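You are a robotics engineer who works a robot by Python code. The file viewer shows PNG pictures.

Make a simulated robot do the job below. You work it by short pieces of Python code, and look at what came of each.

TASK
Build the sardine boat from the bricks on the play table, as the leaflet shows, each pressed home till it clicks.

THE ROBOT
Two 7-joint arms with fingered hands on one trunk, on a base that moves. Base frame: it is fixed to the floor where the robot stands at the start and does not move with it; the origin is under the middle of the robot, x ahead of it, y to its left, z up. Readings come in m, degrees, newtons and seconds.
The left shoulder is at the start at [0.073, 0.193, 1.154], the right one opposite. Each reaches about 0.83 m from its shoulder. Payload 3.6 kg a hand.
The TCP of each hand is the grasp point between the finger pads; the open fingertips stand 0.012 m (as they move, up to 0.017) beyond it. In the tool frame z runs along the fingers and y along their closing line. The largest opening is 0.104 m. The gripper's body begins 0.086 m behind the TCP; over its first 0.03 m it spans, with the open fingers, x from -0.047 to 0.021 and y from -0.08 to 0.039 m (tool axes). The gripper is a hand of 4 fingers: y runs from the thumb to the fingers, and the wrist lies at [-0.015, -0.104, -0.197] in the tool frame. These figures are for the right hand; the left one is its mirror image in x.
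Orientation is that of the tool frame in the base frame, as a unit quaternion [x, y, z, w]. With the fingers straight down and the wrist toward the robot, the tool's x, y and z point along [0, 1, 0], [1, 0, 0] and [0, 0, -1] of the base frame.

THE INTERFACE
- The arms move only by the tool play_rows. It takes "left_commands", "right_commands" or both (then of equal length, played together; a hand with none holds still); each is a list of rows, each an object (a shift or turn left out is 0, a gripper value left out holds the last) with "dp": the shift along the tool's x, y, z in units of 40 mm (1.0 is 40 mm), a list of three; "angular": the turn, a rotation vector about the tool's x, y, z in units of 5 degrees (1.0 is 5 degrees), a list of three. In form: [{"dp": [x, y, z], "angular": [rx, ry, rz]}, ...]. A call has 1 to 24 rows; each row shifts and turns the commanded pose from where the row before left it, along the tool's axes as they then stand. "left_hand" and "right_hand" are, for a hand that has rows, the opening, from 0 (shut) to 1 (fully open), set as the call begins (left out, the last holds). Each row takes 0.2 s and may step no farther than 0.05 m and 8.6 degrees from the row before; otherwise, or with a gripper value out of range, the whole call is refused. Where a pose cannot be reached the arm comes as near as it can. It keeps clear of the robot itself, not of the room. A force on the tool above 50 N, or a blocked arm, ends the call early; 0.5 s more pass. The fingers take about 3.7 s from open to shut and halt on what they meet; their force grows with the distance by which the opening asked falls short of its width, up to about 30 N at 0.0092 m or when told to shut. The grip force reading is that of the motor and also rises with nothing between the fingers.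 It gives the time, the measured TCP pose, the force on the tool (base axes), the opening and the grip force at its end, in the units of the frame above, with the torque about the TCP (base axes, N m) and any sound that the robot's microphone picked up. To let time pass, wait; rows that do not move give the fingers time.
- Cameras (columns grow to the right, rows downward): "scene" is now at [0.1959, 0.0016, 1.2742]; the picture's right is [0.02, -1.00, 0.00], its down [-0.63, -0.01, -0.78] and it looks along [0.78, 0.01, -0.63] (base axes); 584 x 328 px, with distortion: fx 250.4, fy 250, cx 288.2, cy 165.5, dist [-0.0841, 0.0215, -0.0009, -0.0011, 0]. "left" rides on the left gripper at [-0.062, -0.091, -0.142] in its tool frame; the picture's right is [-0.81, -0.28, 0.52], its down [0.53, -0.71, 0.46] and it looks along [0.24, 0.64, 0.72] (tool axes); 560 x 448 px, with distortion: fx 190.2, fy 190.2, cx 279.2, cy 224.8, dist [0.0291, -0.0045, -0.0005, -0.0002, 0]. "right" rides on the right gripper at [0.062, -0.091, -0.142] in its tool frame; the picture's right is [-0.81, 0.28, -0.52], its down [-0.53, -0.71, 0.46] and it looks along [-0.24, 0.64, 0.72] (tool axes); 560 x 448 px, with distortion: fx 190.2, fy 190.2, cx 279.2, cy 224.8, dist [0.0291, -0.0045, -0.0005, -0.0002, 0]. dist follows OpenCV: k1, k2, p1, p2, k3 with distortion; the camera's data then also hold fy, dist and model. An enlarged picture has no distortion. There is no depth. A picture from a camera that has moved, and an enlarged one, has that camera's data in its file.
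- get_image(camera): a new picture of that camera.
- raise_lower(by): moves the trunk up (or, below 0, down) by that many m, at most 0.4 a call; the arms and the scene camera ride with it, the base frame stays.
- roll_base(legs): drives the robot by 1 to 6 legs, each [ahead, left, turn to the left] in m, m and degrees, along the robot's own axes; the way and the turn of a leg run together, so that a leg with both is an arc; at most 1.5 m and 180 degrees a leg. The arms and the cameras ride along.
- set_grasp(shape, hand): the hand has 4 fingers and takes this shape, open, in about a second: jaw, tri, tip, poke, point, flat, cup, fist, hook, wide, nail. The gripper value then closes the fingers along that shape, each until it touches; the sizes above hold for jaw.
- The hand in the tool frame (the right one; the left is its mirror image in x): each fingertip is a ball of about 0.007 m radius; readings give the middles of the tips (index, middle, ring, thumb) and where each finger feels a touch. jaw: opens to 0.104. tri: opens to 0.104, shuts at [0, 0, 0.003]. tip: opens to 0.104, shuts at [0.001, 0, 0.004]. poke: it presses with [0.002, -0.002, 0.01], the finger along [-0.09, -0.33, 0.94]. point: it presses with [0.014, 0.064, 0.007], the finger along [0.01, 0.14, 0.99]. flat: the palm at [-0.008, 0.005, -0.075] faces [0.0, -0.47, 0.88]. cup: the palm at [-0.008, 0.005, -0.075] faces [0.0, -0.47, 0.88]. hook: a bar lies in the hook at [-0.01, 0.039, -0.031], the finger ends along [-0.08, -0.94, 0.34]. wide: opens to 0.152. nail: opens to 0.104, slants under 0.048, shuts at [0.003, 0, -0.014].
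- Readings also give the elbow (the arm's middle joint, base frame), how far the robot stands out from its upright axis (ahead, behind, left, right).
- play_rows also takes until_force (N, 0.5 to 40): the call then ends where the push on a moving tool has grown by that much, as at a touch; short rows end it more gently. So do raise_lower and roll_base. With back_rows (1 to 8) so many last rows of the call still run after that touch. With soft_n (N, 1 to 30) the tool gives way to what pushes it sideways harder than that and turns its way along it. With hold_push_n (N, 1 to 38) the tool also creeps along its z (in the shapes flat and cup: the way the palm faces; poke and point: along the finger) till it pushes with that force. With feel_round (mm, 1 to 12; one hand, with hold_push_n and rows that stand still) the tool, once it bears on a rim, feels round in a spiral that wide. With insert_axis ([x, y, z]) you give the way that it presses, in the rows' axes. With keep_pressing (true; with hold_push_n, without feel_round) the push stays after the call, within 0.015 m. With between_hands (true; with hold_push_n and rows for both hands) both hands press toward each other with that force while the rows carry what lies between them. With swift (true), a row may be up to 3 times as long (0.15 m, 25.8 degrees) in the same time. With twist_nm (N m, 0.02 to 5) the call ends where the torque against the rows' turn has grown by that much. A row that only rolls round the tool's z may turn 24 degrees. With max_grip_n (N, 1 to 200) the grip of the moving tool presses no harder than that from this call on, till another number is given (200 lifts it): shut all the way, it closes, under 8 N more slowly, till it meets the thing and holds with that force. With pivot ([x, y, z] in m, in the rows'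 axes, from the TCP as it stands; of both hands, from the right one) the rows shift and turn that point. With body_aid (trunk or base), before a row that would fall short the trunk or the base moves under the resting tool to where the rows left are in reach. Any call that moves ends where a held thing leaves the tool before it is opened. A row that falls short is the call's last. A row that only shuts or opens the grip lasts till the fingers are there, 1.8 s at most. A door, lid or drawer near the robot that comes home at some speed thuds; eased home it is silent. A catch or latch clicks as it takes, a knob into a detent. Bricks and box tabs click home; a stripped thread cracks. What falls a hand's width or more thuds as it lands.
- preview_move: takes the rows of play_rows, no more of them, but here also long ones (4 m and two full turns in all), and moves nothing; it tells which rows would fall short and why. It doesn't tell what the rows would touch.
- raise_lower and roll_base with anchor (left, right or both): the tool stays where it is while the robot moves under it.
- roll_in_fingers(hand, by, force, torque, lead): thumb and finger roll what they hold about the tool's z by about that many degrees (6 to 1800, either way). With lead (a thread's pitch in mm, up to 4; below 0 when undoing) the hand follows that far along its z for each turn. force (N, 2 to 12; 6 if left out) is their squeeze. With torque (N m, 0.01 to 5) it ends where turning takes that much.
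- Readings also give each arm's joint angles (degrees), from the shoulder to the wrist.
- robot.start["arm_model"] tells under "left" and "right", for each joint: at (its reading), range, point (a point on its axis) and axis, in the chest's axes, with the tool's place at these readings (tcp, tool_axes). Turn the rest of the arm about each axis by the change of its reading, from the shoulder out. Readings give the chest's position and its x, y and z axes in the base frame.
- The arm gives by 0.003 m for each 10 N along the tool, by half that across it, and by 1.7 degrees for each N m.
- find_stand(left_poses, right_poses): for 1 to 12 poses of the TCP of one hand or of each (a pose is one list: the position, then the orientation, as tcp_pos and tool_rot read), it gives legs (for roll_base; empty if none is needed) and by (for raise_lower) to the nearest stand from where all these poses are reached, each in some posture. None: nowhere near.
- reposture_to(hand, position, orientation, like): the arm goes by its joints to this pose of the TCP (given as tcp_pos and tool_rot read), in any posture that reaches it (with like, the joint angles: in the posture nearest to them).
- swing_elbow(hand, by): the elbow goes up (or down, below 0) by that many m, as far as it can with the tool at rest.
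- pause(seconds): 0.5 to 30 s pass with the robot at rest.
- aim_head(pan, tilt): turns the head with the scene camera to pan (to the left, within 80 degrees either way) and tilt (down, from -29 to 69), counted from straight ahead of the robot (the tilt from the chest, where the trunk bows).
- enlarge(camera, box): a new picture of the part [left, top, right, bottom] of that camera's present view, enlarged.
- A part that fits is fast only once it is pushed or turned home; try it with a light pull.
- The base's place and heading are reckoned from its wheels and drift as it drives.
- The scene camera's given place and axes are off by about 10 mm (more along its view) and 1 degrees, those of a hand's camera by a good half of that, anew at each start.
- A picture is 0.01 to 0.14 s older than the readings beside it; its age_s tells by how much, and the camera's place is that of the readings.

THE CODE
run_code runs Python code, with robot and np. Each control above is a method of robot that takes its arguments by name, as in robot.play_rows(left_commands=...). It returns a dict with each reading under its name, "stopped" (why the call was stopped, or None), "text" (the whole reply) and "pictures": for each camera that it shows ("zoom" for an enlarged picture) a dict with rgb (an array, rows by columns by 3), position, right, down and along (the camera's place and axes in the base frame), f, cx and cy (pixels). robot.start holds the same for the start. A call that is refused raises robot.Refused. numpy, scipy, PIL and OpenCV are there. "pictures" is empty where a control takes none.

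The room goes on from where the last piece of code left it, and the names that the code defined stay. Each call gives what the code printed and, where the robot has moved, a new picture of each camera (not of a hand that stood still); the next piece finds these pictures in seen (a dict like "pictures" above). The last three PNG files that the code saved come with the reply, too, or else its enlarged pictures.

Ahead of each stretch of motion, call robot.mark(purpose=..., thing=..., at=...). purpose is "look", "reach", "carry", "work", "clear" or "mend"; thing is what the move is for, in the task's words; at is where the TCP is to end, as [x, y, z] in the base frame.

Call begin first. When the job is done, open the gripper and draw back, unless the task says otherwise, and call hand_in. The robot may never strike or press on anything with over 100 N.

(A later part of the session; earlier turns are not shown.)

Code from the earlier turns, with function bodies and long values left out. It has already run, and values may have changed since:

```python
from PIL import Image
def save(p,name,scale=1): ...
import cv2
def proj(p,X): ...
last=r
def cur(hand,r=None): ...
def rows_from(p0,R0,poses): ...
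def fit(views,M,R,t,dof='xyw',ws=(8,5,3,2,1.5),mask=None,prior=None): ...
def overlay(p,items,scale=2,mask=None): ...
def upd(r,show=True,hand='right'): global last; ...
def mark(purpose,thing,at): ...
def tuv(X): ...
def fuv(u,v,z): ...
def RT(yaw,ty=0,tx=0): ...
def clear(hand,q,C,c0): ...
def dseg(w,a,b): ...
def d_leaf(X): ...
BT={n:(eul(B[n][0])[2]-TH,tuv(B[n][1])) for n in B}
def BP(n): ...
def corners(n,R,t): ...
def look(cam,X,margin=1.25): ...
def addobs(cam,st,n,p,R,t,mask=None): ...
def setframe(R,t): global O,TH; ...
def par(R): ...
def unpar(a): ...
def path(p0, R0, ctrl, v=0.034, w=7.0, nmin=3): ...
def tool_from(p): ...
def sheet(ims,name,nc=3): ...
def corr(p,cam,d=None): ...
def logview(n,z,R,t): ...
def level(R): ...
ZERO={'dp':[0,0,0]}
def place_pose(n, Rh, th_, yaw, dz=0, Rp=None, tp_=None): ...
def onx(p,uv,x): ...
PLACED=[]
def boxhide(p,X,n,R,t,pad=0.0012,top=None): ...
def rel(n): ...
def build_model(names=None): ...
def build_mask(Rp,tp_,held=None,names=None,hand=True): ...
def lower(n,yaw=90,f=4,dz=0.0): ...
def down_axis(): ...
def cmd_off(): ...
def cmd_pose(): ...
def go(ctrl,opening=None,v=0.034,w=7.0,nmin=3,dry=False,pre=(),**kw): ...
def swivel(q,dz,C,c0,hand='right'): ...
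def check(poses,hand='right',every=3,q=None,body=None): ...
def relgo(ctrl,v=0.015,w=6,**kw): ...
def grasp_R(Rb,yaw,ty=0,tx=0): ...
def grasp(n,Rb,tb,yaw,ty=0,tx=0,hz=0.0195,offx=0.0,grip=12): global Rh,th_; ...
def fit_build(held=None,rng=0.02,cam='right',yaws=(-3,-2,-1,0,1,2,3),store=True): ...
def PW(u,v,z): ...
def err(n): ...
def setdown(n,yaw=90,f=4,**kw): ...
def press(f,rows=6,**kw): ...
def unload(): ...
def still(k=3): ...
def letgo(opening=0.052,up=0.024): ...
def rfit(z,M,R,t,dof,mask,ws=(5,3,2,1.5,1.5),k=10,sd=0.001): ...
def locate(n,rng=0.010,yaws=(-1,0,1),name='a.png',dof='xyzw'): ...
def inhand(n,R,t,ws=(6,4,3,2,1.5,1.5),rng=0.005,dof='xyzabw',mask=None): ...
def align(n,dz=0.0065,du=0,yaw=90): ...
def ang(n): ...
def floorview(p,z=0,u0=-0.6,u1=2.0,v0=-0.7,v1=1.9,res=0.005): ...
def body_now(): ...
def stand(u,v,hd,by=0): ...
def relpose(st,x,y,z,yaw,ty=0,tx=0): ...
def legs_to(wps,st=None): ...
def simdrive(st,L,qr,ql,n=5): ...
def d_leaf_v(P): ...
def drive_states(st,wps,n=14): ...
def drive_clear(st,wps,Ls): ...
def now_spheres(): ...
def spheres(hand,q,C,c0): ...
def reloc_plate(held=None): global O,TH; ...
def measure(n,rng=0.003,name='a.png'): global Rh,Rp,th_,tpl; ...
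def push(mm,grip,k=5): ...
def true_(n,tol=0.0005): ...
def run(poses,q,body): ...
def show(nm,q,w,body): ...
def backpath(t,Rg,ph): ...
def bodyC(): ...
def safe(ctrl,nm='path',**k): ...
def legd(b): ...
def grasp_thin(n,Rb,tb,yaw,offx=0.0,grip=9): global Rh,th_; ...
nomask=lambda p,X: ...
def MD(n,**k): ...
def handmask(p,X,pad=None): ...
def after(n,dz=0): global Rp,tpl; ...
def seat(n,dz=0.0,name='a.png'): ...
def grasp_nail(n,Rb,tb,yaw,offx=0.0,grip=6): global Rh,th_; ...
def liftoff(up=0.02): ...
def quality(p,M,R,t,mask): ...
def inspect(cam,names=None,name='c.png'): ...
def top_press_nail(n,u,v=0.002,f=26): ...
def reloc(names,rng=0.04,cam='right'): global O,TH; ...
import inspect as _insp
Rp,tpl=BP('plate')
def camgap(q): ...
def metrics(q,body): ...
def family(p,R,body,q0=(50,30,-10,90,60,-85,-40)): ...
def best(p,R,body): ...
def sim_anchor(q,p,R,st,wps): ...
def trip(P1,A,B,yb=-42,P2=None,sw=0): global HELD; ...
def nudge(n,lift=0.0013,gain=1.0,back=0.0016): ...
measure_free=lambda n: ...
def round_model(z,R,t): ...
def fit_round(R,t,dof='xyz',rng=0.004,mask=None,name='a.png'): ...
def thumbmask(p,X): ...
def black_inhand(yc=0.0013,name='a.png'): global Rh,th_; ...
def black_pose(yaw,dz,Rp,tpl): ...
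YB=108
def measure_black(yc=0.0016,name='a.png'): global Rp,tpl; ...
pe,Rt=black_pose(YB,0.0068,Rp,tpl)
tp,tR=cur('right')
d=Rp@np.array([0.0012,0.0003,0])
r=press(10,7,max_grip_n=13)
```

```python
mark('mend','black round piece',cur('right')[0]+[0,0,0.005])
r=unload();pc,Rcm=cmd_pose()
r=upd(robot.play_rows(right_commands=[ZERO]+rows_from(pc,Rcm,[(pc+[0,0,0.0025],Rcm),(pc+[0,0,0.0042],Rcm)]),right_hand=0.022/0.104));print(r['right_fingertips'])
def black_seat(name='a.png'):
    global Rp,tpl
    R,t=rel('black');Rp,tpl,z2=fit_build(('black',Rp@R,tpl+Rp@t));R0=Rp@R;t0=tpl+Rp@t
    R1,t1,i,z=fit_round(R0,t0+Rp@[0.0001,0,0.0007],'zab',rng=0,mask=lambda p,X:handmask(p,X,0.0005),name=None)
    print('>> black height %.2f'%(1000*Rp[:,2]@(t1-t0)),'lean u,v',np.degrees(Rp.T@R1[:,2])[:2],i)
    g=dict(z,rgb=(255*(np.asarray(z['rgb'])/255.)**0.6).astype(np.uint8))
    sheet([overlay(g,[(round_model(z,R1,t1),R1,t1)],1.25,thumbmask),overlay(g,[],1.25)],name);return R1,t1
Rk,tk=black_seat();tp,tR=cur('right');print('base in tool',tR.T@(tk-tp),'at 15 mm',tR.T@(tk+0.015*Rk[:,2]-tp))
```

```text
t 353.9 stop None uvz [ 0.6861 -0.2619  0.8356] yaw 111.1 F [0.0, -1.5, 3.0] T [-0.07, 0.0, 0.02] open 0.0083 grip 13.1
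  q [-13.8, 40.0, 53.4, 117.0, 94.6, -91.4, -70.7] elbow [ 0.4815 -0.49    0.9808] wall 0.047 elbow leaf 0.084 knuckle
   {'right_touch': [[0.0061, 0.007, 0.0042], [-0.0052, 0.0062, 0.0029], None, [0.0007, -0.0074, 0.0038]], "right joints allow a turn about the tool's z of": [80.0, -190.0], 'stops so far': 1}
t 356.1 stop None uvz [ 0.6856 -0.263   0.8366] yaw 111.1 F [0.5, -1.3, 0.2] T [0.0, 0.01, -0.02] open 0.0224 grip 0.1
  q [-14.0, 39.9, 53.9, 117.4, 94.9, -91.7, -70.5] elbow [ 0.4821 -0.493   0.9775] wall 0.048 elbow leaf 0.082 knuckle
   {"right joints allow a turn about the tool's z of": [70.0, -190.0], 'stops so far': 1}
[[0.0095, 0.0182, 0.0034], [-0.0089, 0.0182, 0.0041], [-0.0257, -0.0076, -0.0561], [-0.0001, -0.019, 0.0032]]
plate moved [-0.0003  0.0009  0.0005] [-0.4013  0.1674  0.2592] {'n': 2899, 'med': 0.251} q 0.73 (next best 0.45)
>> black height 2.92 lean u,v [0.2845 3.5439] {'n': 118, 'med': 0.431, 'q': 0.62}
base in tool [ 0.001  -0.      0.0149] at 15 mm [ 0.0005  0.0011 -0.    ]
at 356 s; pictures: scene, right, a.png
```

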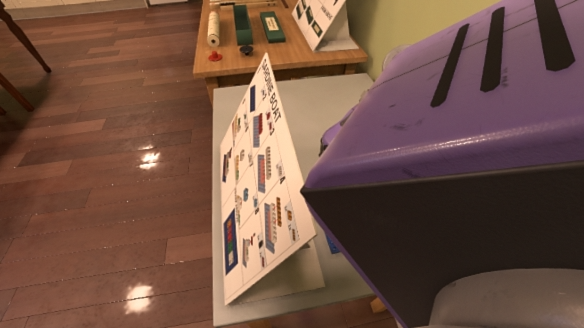

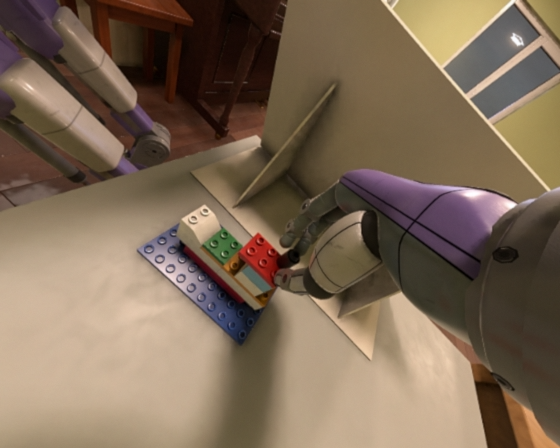

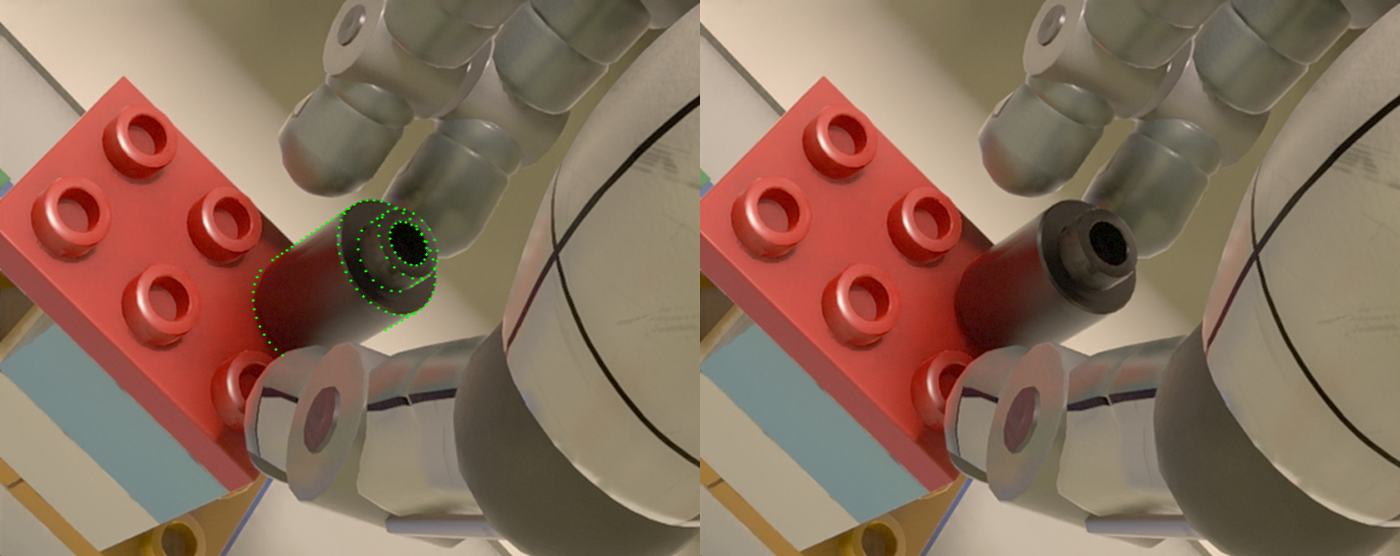

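```python
tp,tR=cur('right');d=tR@np.array([0.0004,-0.0011,0])+[0,0,0.0042]
r=upd(robot.play_rows(right_commands=rows_from(tp,tR,[(tp+d,tR)])))
Rk,tk=black_seat('b.png');tp,tR=cur('right');b=tR.T@(tk-tp);c=tR.T@(tk+0.016*Rp[:,2]-tp);print('base in tool',b,'upright axis at 16 mm',c)
d=tR@(c-[0.0004,0.0016,0.0030]);print('left',d)
if np.abs(d).max()<0.0025:
    rows=[ZERO] if np.abs(d).max()<0.0009 else rows_from(tp,tR,[(tp+d,tR)])+[ZERO]*5
    r=upd(robot.play_rows(right_commands=rows,right_hand=0,max_grip_n=10));print(r['right_fingertips'])
    Rk,tk=black_seat();tp,tR=cur('right');print('base in tool',tR.T@(tk-tp))
```

```text
t 356.5 stop None uvz [ 0.6881 -0.2633  0.8428] yaw 111.1 F [0.4, -0.3, 0.7] T [-0.02, -0.02, 0.0] open 0.0224 grip 0.1
  q [-14.1, 40.2, 54.6, 117.4, 95.3, -92.2, -70.2] elbow [ 0.4828 -0.4902  0.9809] wall 0.047 elbow leaf 0.082 knuckle
   {"right joints allow a turn about the tool's z of": [70.0, -160.0], 'stops so far': 1}
plate moved [0.0022 0.0005 0.0029] [-0.343   0.2304  0.0161] {'n': 2901, 'med': 0.253} q 0.73 (next best 0.46)
>> black height 4.06 lean u,v [-0.0877  3.7767] {'n': 118, 'med': 0.472, 'q': 0.6}
base in tool [ 0.0013 -0.0002  0.0173] upright axis at 16 mm [0.0012 0.     0.0013]
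left [ 0.0005 -0.0017  0.0016]
t 358.1 stop None uvz [ 0.6849 -0.2658  0.844 ] yaw 111.1 F [0.3, -0.3, -0.3] T [0.02, -0.04, 0.03] open 0.0071 grip 6.7
  q [-14.5, 40.0, 55.4, 117.7, 95.7, -92.6, -70.2] elbow [ 0.4774 -0.4923  0.9829] wall 0.046 elbow leaf 0.082 knuckle
   {'left_mean force': [-0.18, -0.1, 0.24], 'right_mean force': [0.02, 0.1, 0.38], 'right_touch': [[0.0045, 0.0035, 0.0051], [-0.0074, 0.0072, 0.0046], None, [-0.0021, -0.0072, 0.004]], "right joints allow a turn about the tool's z of": [70.0, -160.0], 'stops so far': 1}
[[0.0091, 0.0074, 0.0042], [-0.0089, 0.0129, 0.004], [-0.0248, -0.0069, -0.0617], [0.0009, -0.0127, 0.0027]]
plate moved [-0.0013 -0.0031 -0.0006] [-0.2605  0.2724 -1.8104] {'n': 2920, 'med': 0.252} q 0.73 (next best 0.47)
>> black height 4.44 lean u,v [1.1746 3.7594] {'n': 57, 'med': 0.243, 'q': 0.6}
base in tool [ 0.     -0.0031  0.0202]
at 358 s; pictures: scene, right, b.png, a.png
```

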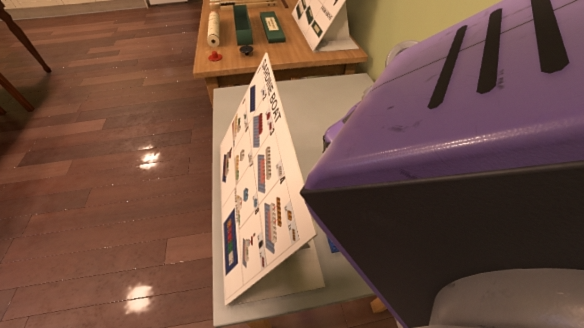

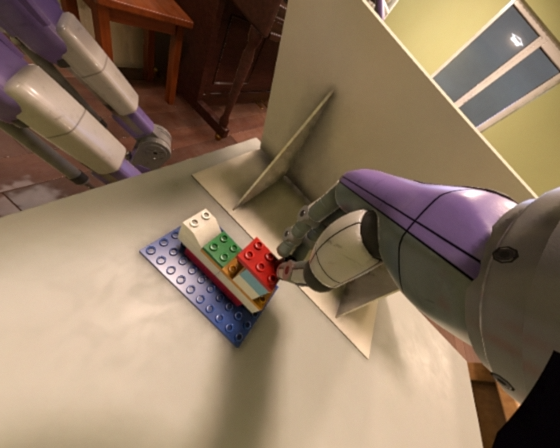

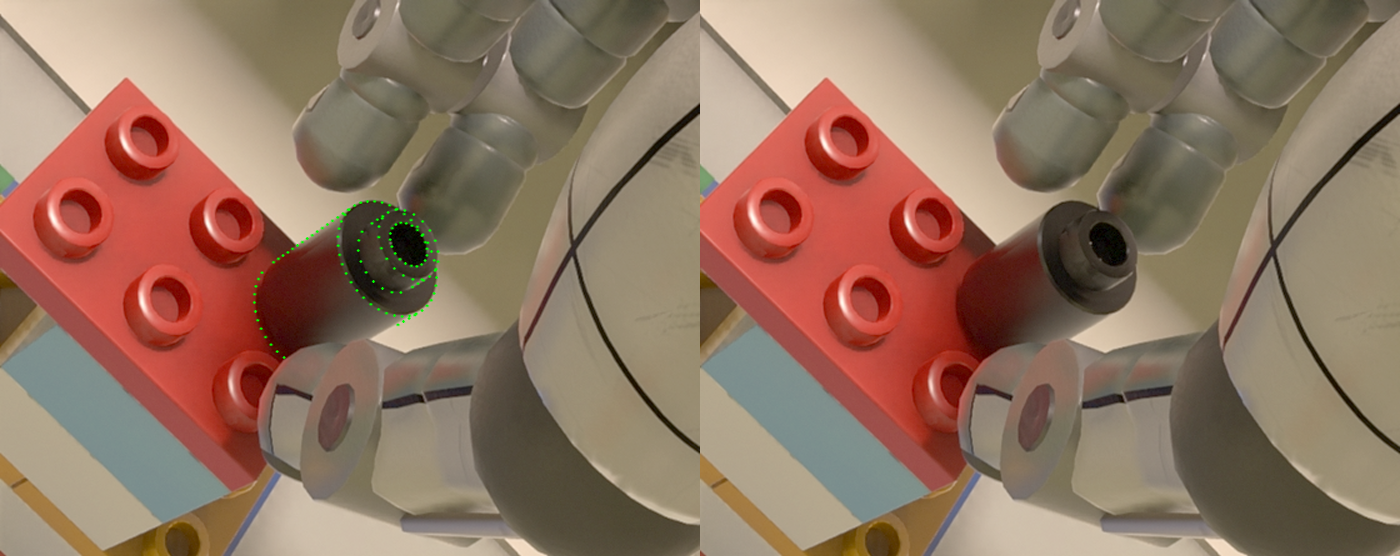

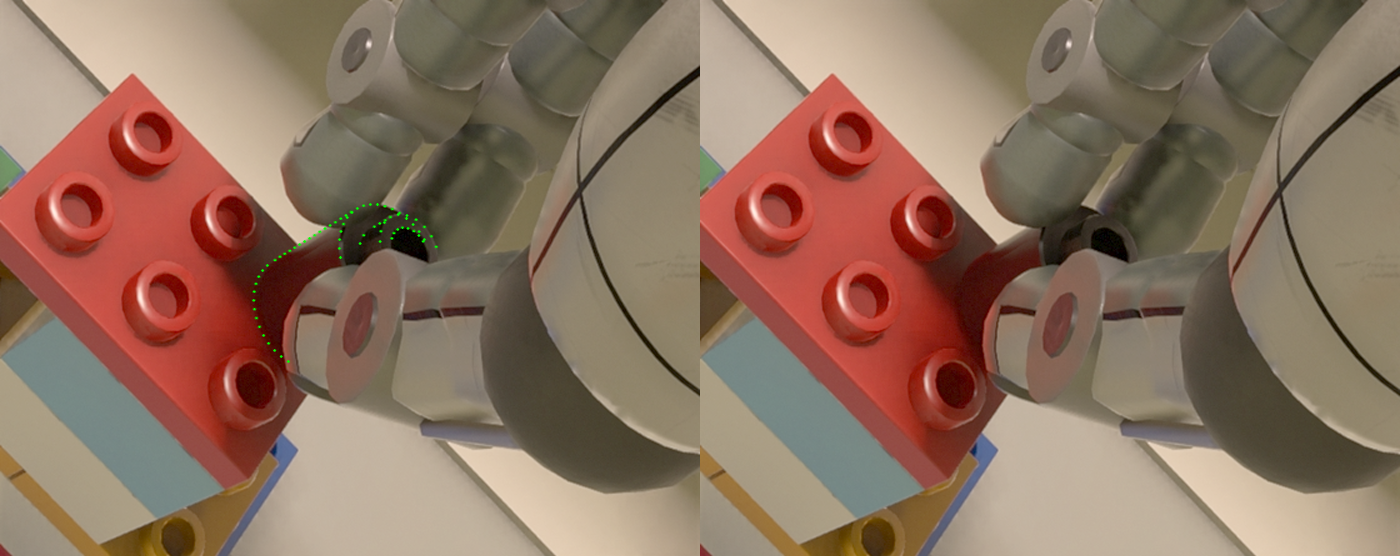

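```python
def black_rel(name='a.png',mask=None,dofs=('zab','xyab','xyzab')):
    global Rp,tpl
    mask=mask or thumbmask
    R,t=rel('black');Rp,tpl,z2=fit_build(('black',Rp@R,tpl+Rp@t));R0=Rp@R;t0=tpl+Rp@t
    Rr,tr=rel('red23');Rr=Rp@Rr;tr=tpl+Rp@tr
    z=look('right',corners('black',R0,t0),2.3);mk=lambda p,X:handmask(p,X)&~boxhide(p,X,'black',R0,t0+[0,0,0.002],pad=0.002)
    R1,t1,i=fit([z],MD('red23'),Rr,tr,'xy',ws=(4,3,2,1.5,1.5),mask=mk);print('red off (mm)',1000*Rp.T@(t1-tr),i);t0=t0+t1-tr
    g=dict(z,rgb=(255*(np.asarray(z['rgb'])/255.)**0.55).astype(np.uint8));out=[]
    for dof in dofs:
        M=round_model(z,R0,t0);c=[rfit(z,M,R0,t0+[0,0,h],dof,mask,k=1) for h in ((0,.001,.002,.003,.004) if 'z' in dof else (0.0042,))]
        Rb_,tb_,i=max(c,key=lambda a:a[2]['q']);out.append((Rb_,tb_))
        tp,tR=cur('right');print(dof,'off (mm)',1000*Rp.T@(tb_-t0),'lean',np.degrees(Rp.T@Rb_[:,2])[:2],i,'tool',tR.T@(tb_-tp))
    sheet([overlay(g,[(M,*out[0]),(MD('red23'),R1,t1)],1.25,mask),overlay(g,[],1.25)],name);return out[0]
Rk,tk=black_rel()
```

```text
plate moved [-0.      0.     -0.0003] [-0.2505  0.2691  0.0085] {'n': 2915, 'med': 0.251} q 0.73 (next best 0.46)
red off (mm) [0.1201 0.0131 0.0006] {'n': 336, 'med': 0.268}
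Traceback (most recent call last):
  File "code148", line 14, in <module>
    Rk,tk=black_rel()
          ~~~~~~~~~^^
  File "code148", line 10, in black_rel
    M=round_model(z,R0,t0);c=[rfit(z,M,R0,t0+[0,0,h],dof,mask,k=1) for h in ((0,.001,.002,.003,.004) if 'z' in dof else (0.0042,))]
                              ~~~~^^^^^^^^^^^^^^^^^^^^^^^^^^^^^^^^
  File "code50", line 6, in rfit
    Rj,tj=(R,t) if j<k//2 else best[1:3]
    ^^^^^
ValueError: not enough values to unpack (expected 2, got 0)
at 358 s; pictures: 1258_zoom.png, 1260_zoom.png
```

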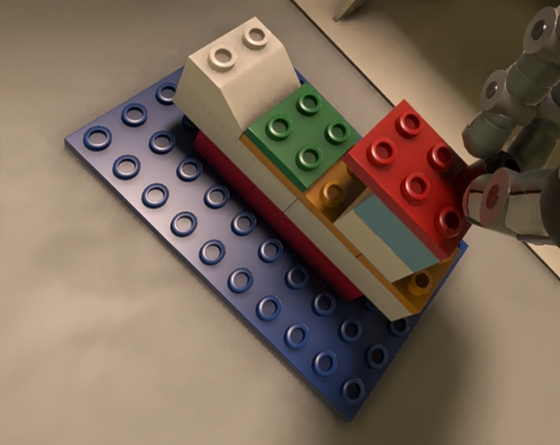

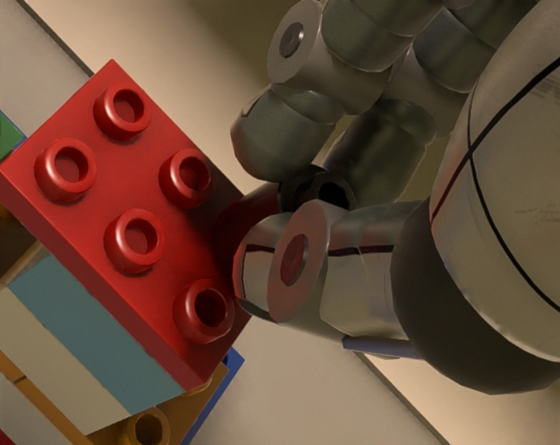

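```python
exec(_insp.getsource(black_rel).replace('k=1)','k=2)'))
Rk,tk=black_rel()
```

```text
plate moved [ 0.     -0.     -0.0001] [-0.2519  0.2689 -0.0001] {'n': 2911, 'med': 0.251} q 0.73 (next best 0.46)
red off (mm) [0.122  0.0041 0.0006] {'n': 340, 'med': 0.273}
zab off (mm) [-0.0059 -0.0055  1.2504] lean [1.4326 2.3097] {'n': 68, 'med': 0.341, 'q': 0.56} tool [-0.0017 -0.0003  0.0234]
xyab off (mm) [-0.2628 -1.1745  5.3365] lean [-0.6026 -3.5625] {'n': 65, 'med': 0.257, 'q': 0.53} tool [-0.0011 -0.0013  0.0193]
xyzab off (mm) [-0.8726 -3.441   4.7147] lean [1.2084 3.601 ] {'n': 67, 'med': 0.22, 'q': 0.61} tool [ 0.0001 -0.0033  0.0199]
at 358 s; pictures: a.png
```

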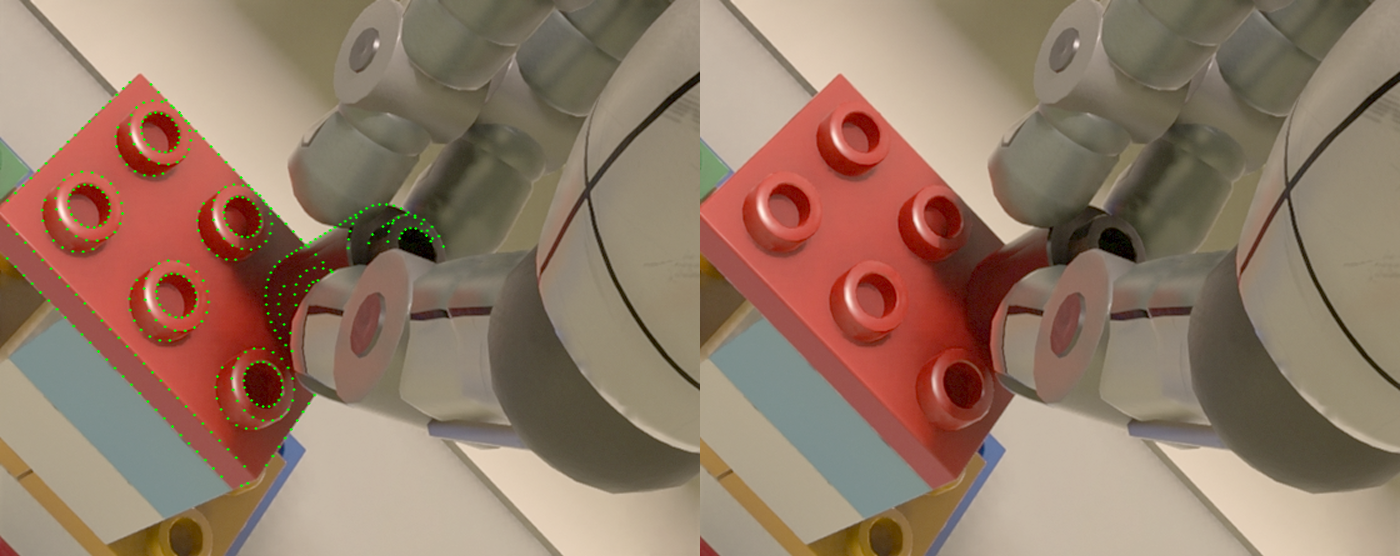

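```python
mark('work','black round piece',cur('right')[0]-[0,0,0.003])
r=press(11,7,max_grip_n=11);Rk,tk=black_rel(dofs=('zab',))
```

```text
t 359.9 stop None uvz [ 0.6858 -0.2661  0.8413] yaw 111.2 F [0.5, -2.2, 11.8] T [0.0, -0.03, -0.03] open 0.0073 grip 11.5
  q [-14.4, 39.7, 54.7, 117.3, 95.3, -92.2, -71.0] elbow [ 0.4774 -0.4933  0.9812] wall 0.047 elbow leaf 0.085 knuckle
   {'left_mean force': [-0.05, 0.24, 0.03], 'right_mean force': [0.18, -1.55, 7.91], 'right_touch': [[0.0056, 0.0044, 0.0042], [-0.006, 0.0065, 0.0034], None, [-0.0001, -0.007, 0.0036]], "right joints allow a turn about the tool's z of": [80.0, -190.0], 'heard': 'click', 'stops so far': 1}
[[0.0086, 0.0064, 0.0041], [-0.0086, 0.0111, 0.0026], [-0.0253, -0.0038, -0.065], [0.0016, -0.0122, 0.002]]
plate moved [ 0.0009 -0.0002  0.001 ] [-0.2679  0.2191  0.0146] {'n': 2902, 'med': 0.252} q 0.73 (next best 0.46)
red off (mm) [0.1928 0.0371 0.0009] {'n': 311, 'med': 0.476}
zab off (mm) [-0.0011 -0.0014  0.2916] lean [ 0.3221 -0.5625] {'n': 65, 'med': 0.451, 'q': 0.56} tool [-0.0017 -0.0001  0.0206]
at 360 s; pictures: scene, right, a.png
```

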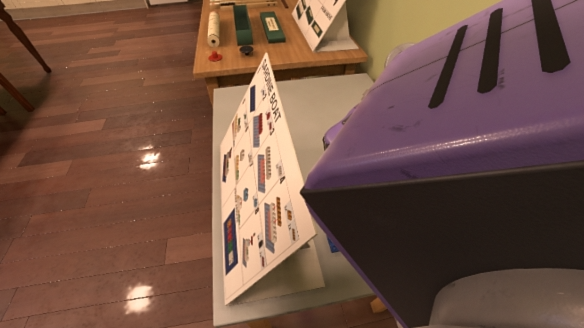

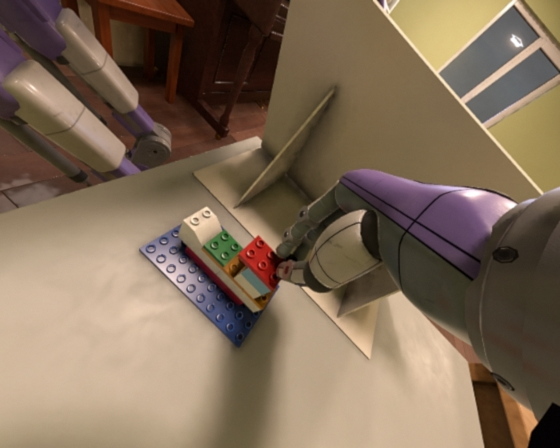

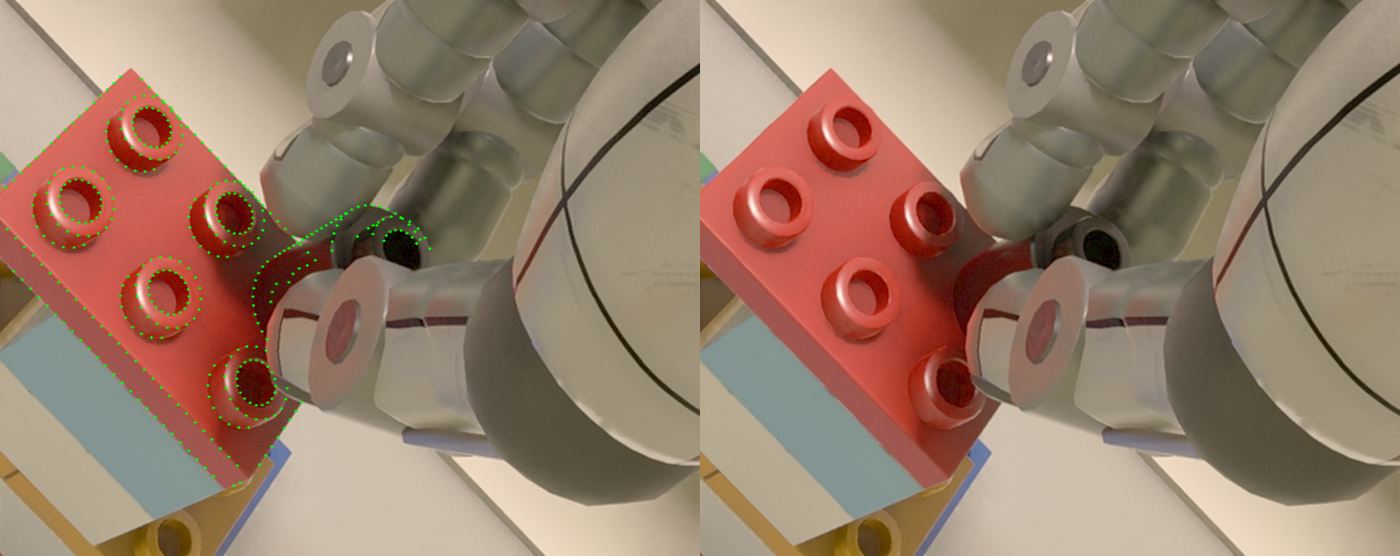

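```python
mark('clear','black round piece',cur('right')[0]+[0,0,0.025])
tp,tR=cur('right');pc,Rcm=cmd_pose();print(tuv(tp),tuv(pc));p=np.r_[0.5*(tp+pc)[:2],tp[2]-0.0005]
r=upd(robot.play_rows(right_commands=rows_from(pc,Rcm,[((pc+p)/2,Rcm),(p,Rcm)])))
r=letgo(0.045,0.024);HELD=[]
Rk,tk=black_rel(dofs=('zab',),mask=lambda p,X:handmask(p,X,0.0005))
```

```text
[ 0.6858 -0.2661  0.8413] [ 0.6864 -0.2666  0.8353]
t 360.7 stop None uvz [ 0.6858 -0.2673  0.8411] yaw 111.1 F [0.1, -1.3, 0.4] T [0.0, 0.0, -0.01] open 0.0068 grip 8.1
  q [-14.5, 39.8, 55.0, 117.5, 95.5, -92.4, -70.6] elbow [ 0.4774 -0.4933  0.9812] wall 0.046 elbow leaf 0.084 knuckle
   {'right_touch': [[0.0035, 0.0043, 0.0045], [-0.0065, 0.007, 0.0038], None, [-0.0008, -0.0068, 0.0033]], "right joints allow a turn about the tool's z of": [70.0, -160.0], 'stops so far': 1}
t 363.6 stop None uvz [ 0.6849 -0.2653  0.8656] yaw 111.1 F [-0.2, -1.1, 0.0] T [-0.01, -0.01, -0.03] open 0.0446 grip 0.0
  q [-14.9, 41.0, 58.6, 119.5, 98.0, -94.5, -67.5] elbow [ 0.4837 -0.499   0.9889] wall 0.043 elbow leaf 0.071 knuckle
   {"right joints allow a turn about the tool's z of": [70.0, -150.0], 'stops so far': 1}
plate moved [ 0.0002  0.0006 -0.0006] [-0.3654  0.2144 -0.0607] {'n': 2934, 'med': 0.251} q 0.71 (next best 0.45)
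red off (mm) [0.1366 0.0419 0.0008] {'n': 343, 'med': 0.373}
zab off (mm) [-0.001  -0.0017  0.2642] lean [ 0.1801 -0.67  ] {'n': 142, 'med': 0.296, 'q': 0.67} tool [-0.0025 -0.0007  0.046 ]
at 364 s; pictures: scene, right, a.png
```

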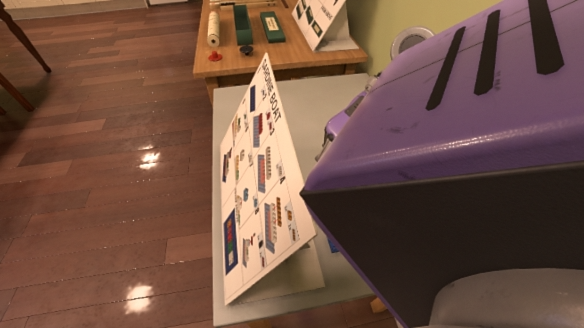

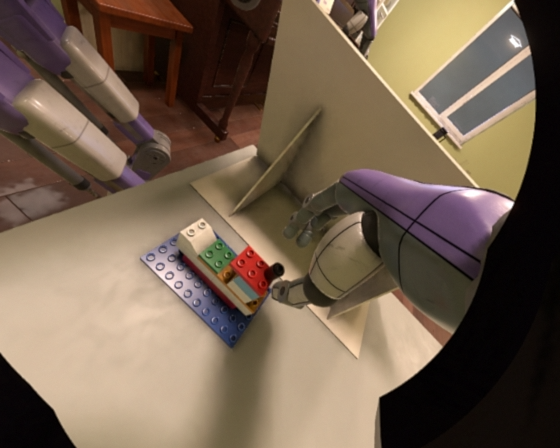

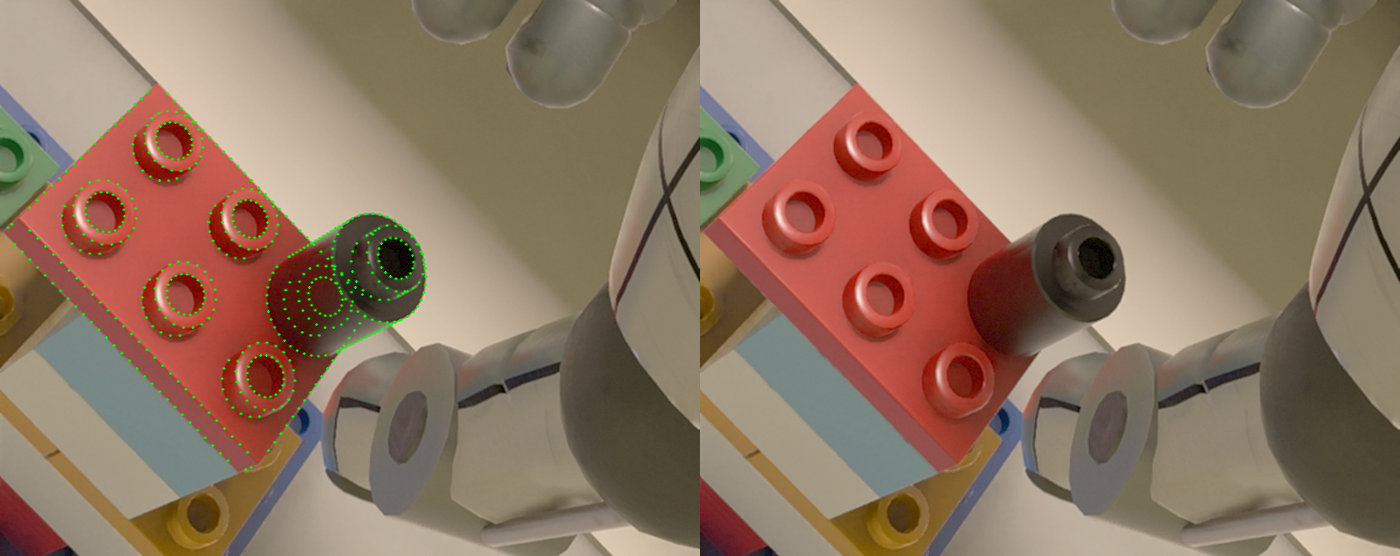

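```python
PLACED.append('black');inspect('right')
tp,tR=cur('right')
for P in [(fuv(0.82,-0.32,0.86),RT(70)),(fuv(0.80,-0.33,0.88),RT(55)),(fuv(0.83,-0.31,0.86),RT(80))]:
    ctrl=[(tp+[0,0,0.018]+0.03*(fuv(1,0,0)-fuv(0,0,0)),tR),P];safe(ctrl)
    q,w=run(path(tp,tR,ctrl),last['right_joint angles'],bodyC());print(camgap(q))
```

```text
plate moved [-0.      0.     -0.0003] [-0.3661  0.2377  0.0189] {'n': 2972, 'med': 0.252} q 0.72 (next best 0.44)
r24 height -0.04 slope [ 0. -0.] {'n': 101, 'med': 0.245} q 0.88
r22 height -0.09 slope [ 0. -0.] {'n': 57, 'med': 0.147} q 0.88
w24 height -0.19 slope [ 0. -0.] {'n': 89, 'med': 0.236} q 0.62
w24b height 0.11 slope [ 0. -0.] {'n': 101, 'med': 0.498} q 0.75
or22 height 0.04 slope [ 0. -0.] {'n': 119, 'med': 0.251} q 0.74
or24 height 0.15 slope [ 0. -0.] {'n': 135, 'med': 0.249} q 0.79
green height 0.15 slope [0.06 0.38] {'n': 283, 'med': 0.258} q 0.73
slope height -0.23 slope [ 0. -0.] {'n': 205, 'med': 0.256} q 0.64
w22 height 0.06 slope [ 0. -0.] {'n': 59, 'med': 0.284} q 0.73
blue height 0.27 slope [ 0. -0.] {'n': 60, 'med': 0.257} q 0.79
red23 height -0.06 slope [-0.41 -0.26] {'n': 348, 'med': 0.252} q 0.78
black height 0.12 slope [ 0. -0.] {'n': 105, 'med': 0.504} q 0.63
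  path     wall 0.045 leaf 0.069 err -0.0000 minq2 42 pitch-left 21 elbow-left 26 [ -9.  47.  60.  98.  87. -82. -50.] [ 0.523 -0.486  0.995]
(np.float64(0.06735152827095207), np.float64(-0.06797357730469981))
  path     wall 0.044 leaf 0.069 err -0.0000 minq2 40 pitch-left 21 elbow-left 26 [-12.  40.  67. 110.  80. -81. -33.] [ 0.487 -0.493  0.985]
(np.float64(0.07803986611386785), np.float64(-0.05537388667152722))
  path     wall 0.045 leaf 0.069 err -0.0000 minq2 43 pitch-left 21 elbow-left 26 [ -6.  52.  56.  92.  92. -84. -59.] [ 0.549 -0.481  1.007]
(np.float64(0.060623074602558266), np.float64(-0.0740378972977137))
at 364 s; pictures: c.png
```

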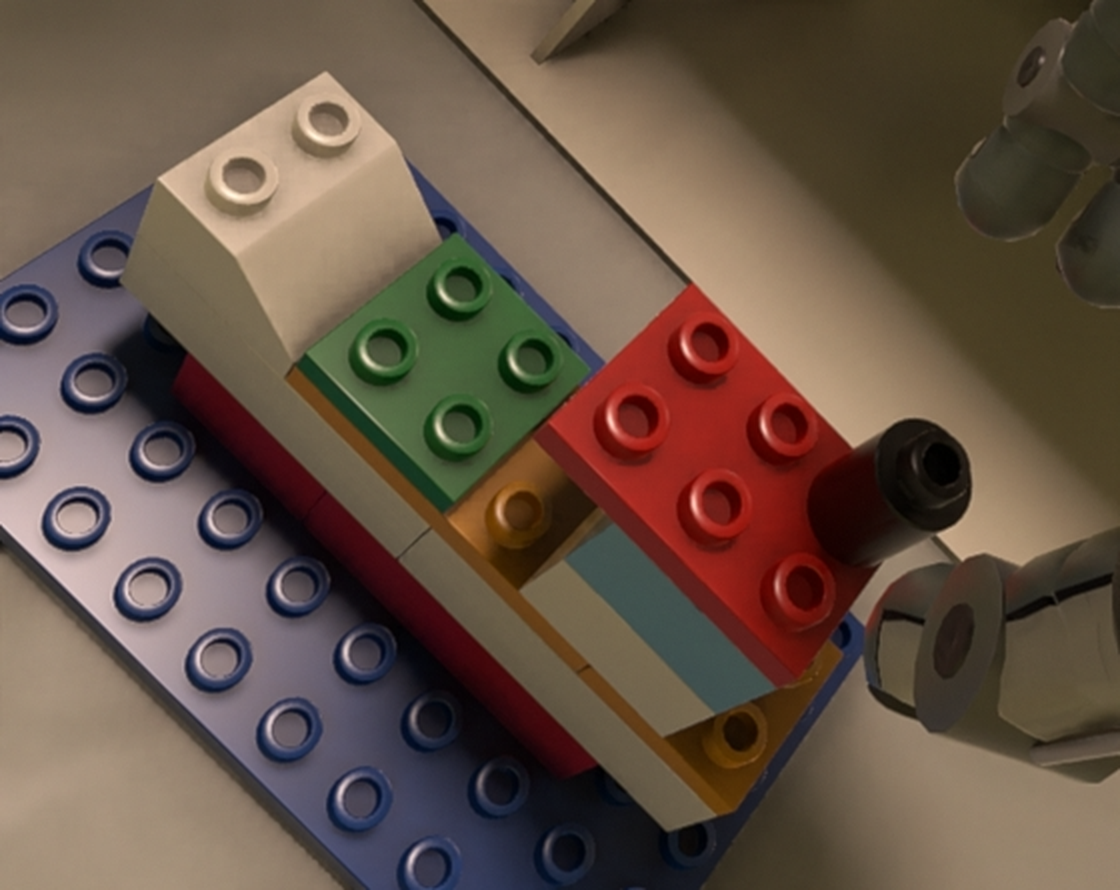

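```python
P=(fuv(0.82,-0.325,0.875),RT(70));tp,tR=cur('right');ctrl=[(tp+[0,0,0.02]+0.03*(fuv(1,0,0)-fuv(0,0,0)),tR),P]
if safe(ctrl):
    mark('clear','sardine boat',P[0])
    r=go(ctrl,opening=0.104,v=0.026)
    inspect('right',name='c.png')
    R,t=BP('plate');X=np.vstack([corners(n,R@rel(n)[0],t+R@rel(n)[1]) for n in PLACED]+[corners('plate',R,t)]);save(look('scene',X,1.2),'b.png',2)
    print(BT['plate'])
    p=corr(robot.get_image(camera='scene')['pictures']['scene'],'scene');im=cv2.resize(np.asarray(p['rgb']),None,fx=2,fy=2,interpolation=cv2.INTER_CUBIC)
    for u in proj(p,[fuv(.503,-.158,.985),fuv(.928,-.158,.985),fuv(.503,0,.724),fuv(.928,0,.724),fuv(.503,-.19,.724),fuv(.928,-.19,.724)]): cv2.circle(im,(int(u[0]*2),int(u[1]*2)),4,(0,255,0),1)
    Image.fromarray(im).save('a.png')
```

```text
path     wall 0.044 leaf 0.069 err -0.0000 minq2 42 pitch-left 21 elbow-left 26 [-10.  48.  63.  99.  88. -84. -49.] [ 0.525 -0.489  1.   ]
t 365.6 stop None uvz [ 0.8203 -0.3248  0.8748] yaw 73.1 F [-0.4, 0.0, 0.1] T [-0.06, 0.0, -0.01] open 0.1039 grip 0.0
  q [-9.1, 47.7, 62.6, 98.3, 88.2, -84.0, -49.6] elbow [ 0.5239 -0.4877  0.9998] wall 0.052 elbow leaf 0.122 tips
   {"right joints allow a turn about the tool's z of": [120.0, -140.0], 'stops so far': 1}
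plate moved [0.0002 0.0004 0.0003] [-0.2505  0.2919  0.0284] {'n': 3036, 'med': 0.252} q 0.73 (next best 0.45)
r24 height -0.29 slope [-0.  0.] {'n': 98, 'med': 0.249} q 0.86
r22 height -0.25 slope [-0.  0.] {'n': 57, 'med': 0.253} q 0.76
w24 height -0.14 slope [-0.  0.] {'n': 91, 'med': 0.286} q 0.68
w24b height -0.11 slope [-0.  0.] {'n': 115, 'med': 0.263} q 0.72
or22 height -0.05 slope [-0.  0.] {'n': 154, 'med': 0.251} q 0.77
or24 height 0.10 slope [-0.  0.] {'n': 129, 'med': 0.253} q 0.78
green height 0.07 slope [0.01 0.07] {'n': 240, 'med': 0.247} q 0.82
slope height -0.10 slope [-0.  0.] {'n': 145, 'med': 0.252} q 0.69
w22 height -0.05 slope [-0.  0.] {'n': 101, 'med': 0.476} q 0.73
blue height 0.16 slope [-0.  0.] {'n': 95, 'med': 0.267} q 0.66
red23 height -0.04 slope [-0.28 -0.09] {'n': 374, 'med': 0.25} q 0.78
black height -0.09 slope [-0.  0.] {'n': 106, 'med': 0.492} q 0.68
(np.float64(0.7904610973894854), array([ 0.6472, -0.2738,  0.7238]))
at 366 s; pictures: scene, right, c.png, b.png, a.png
```

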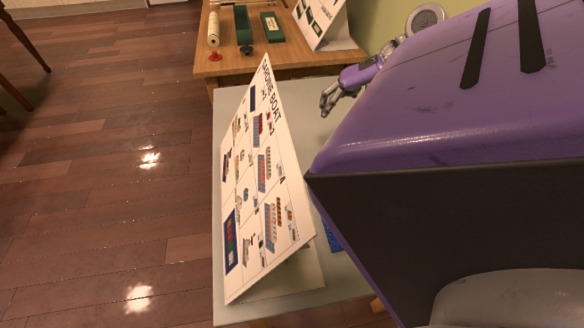

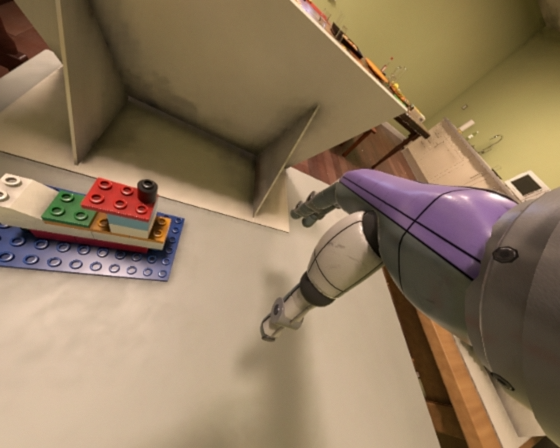

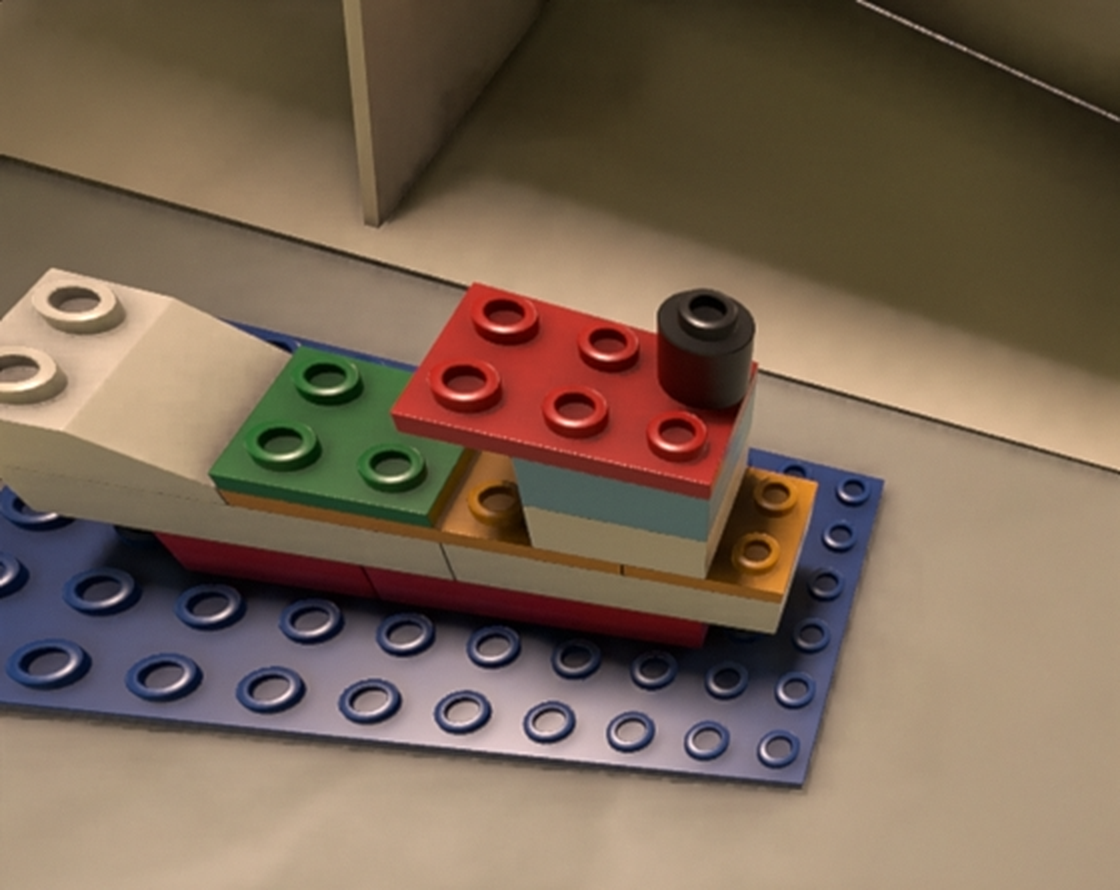

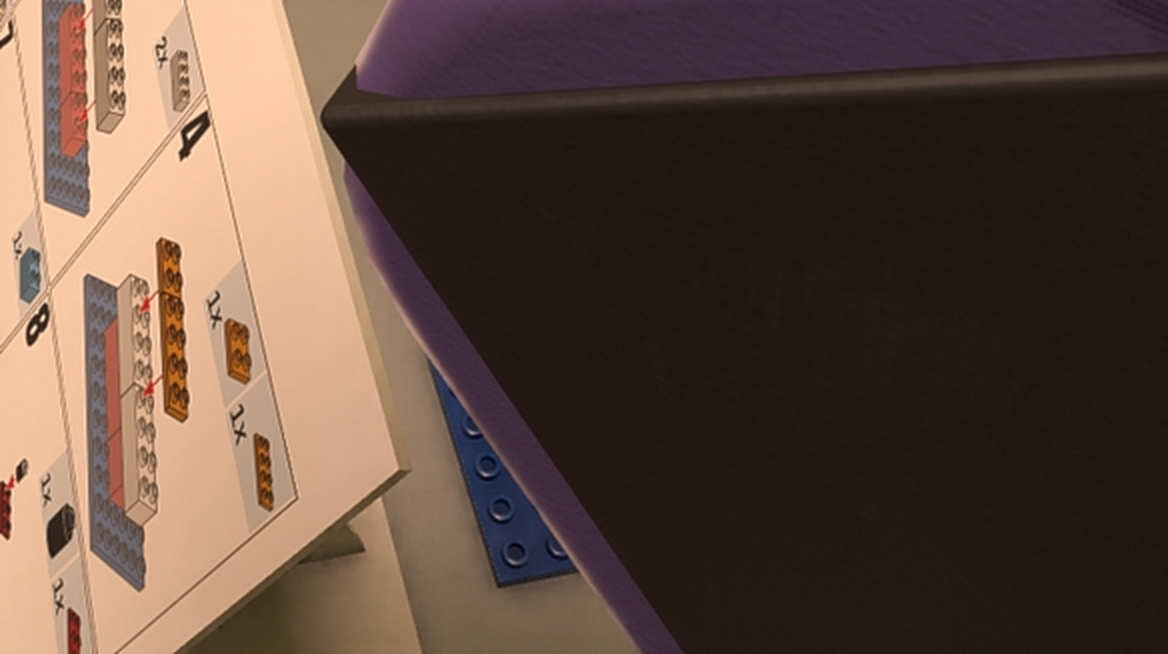

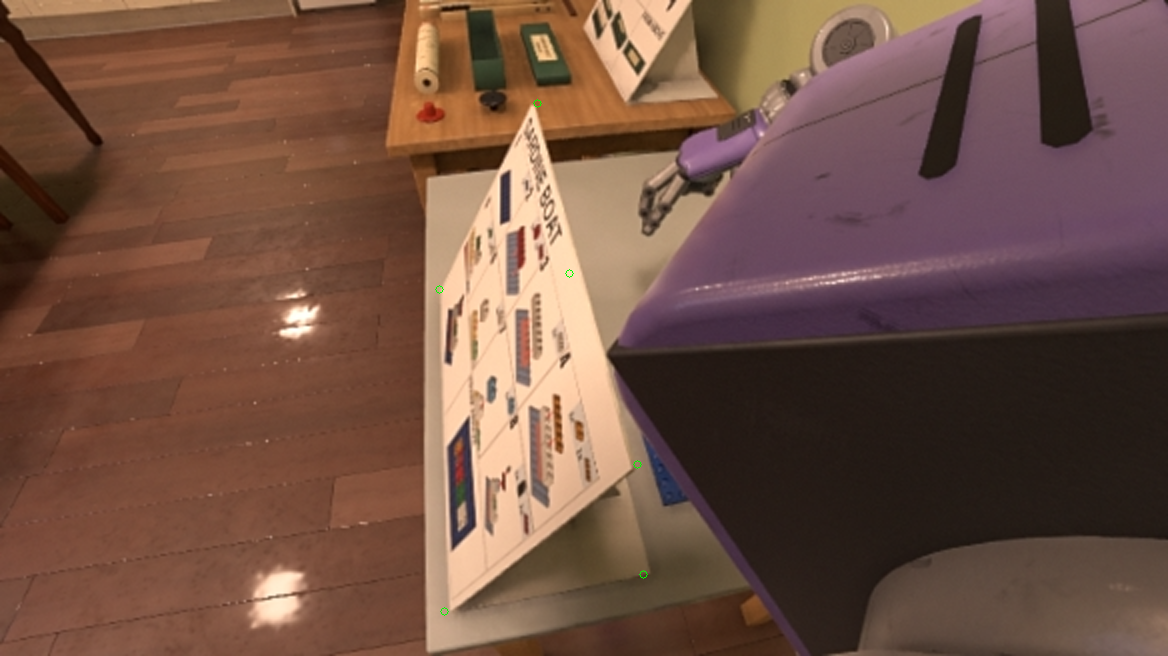

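Request:
hand_in()

```text
Handed in.
```

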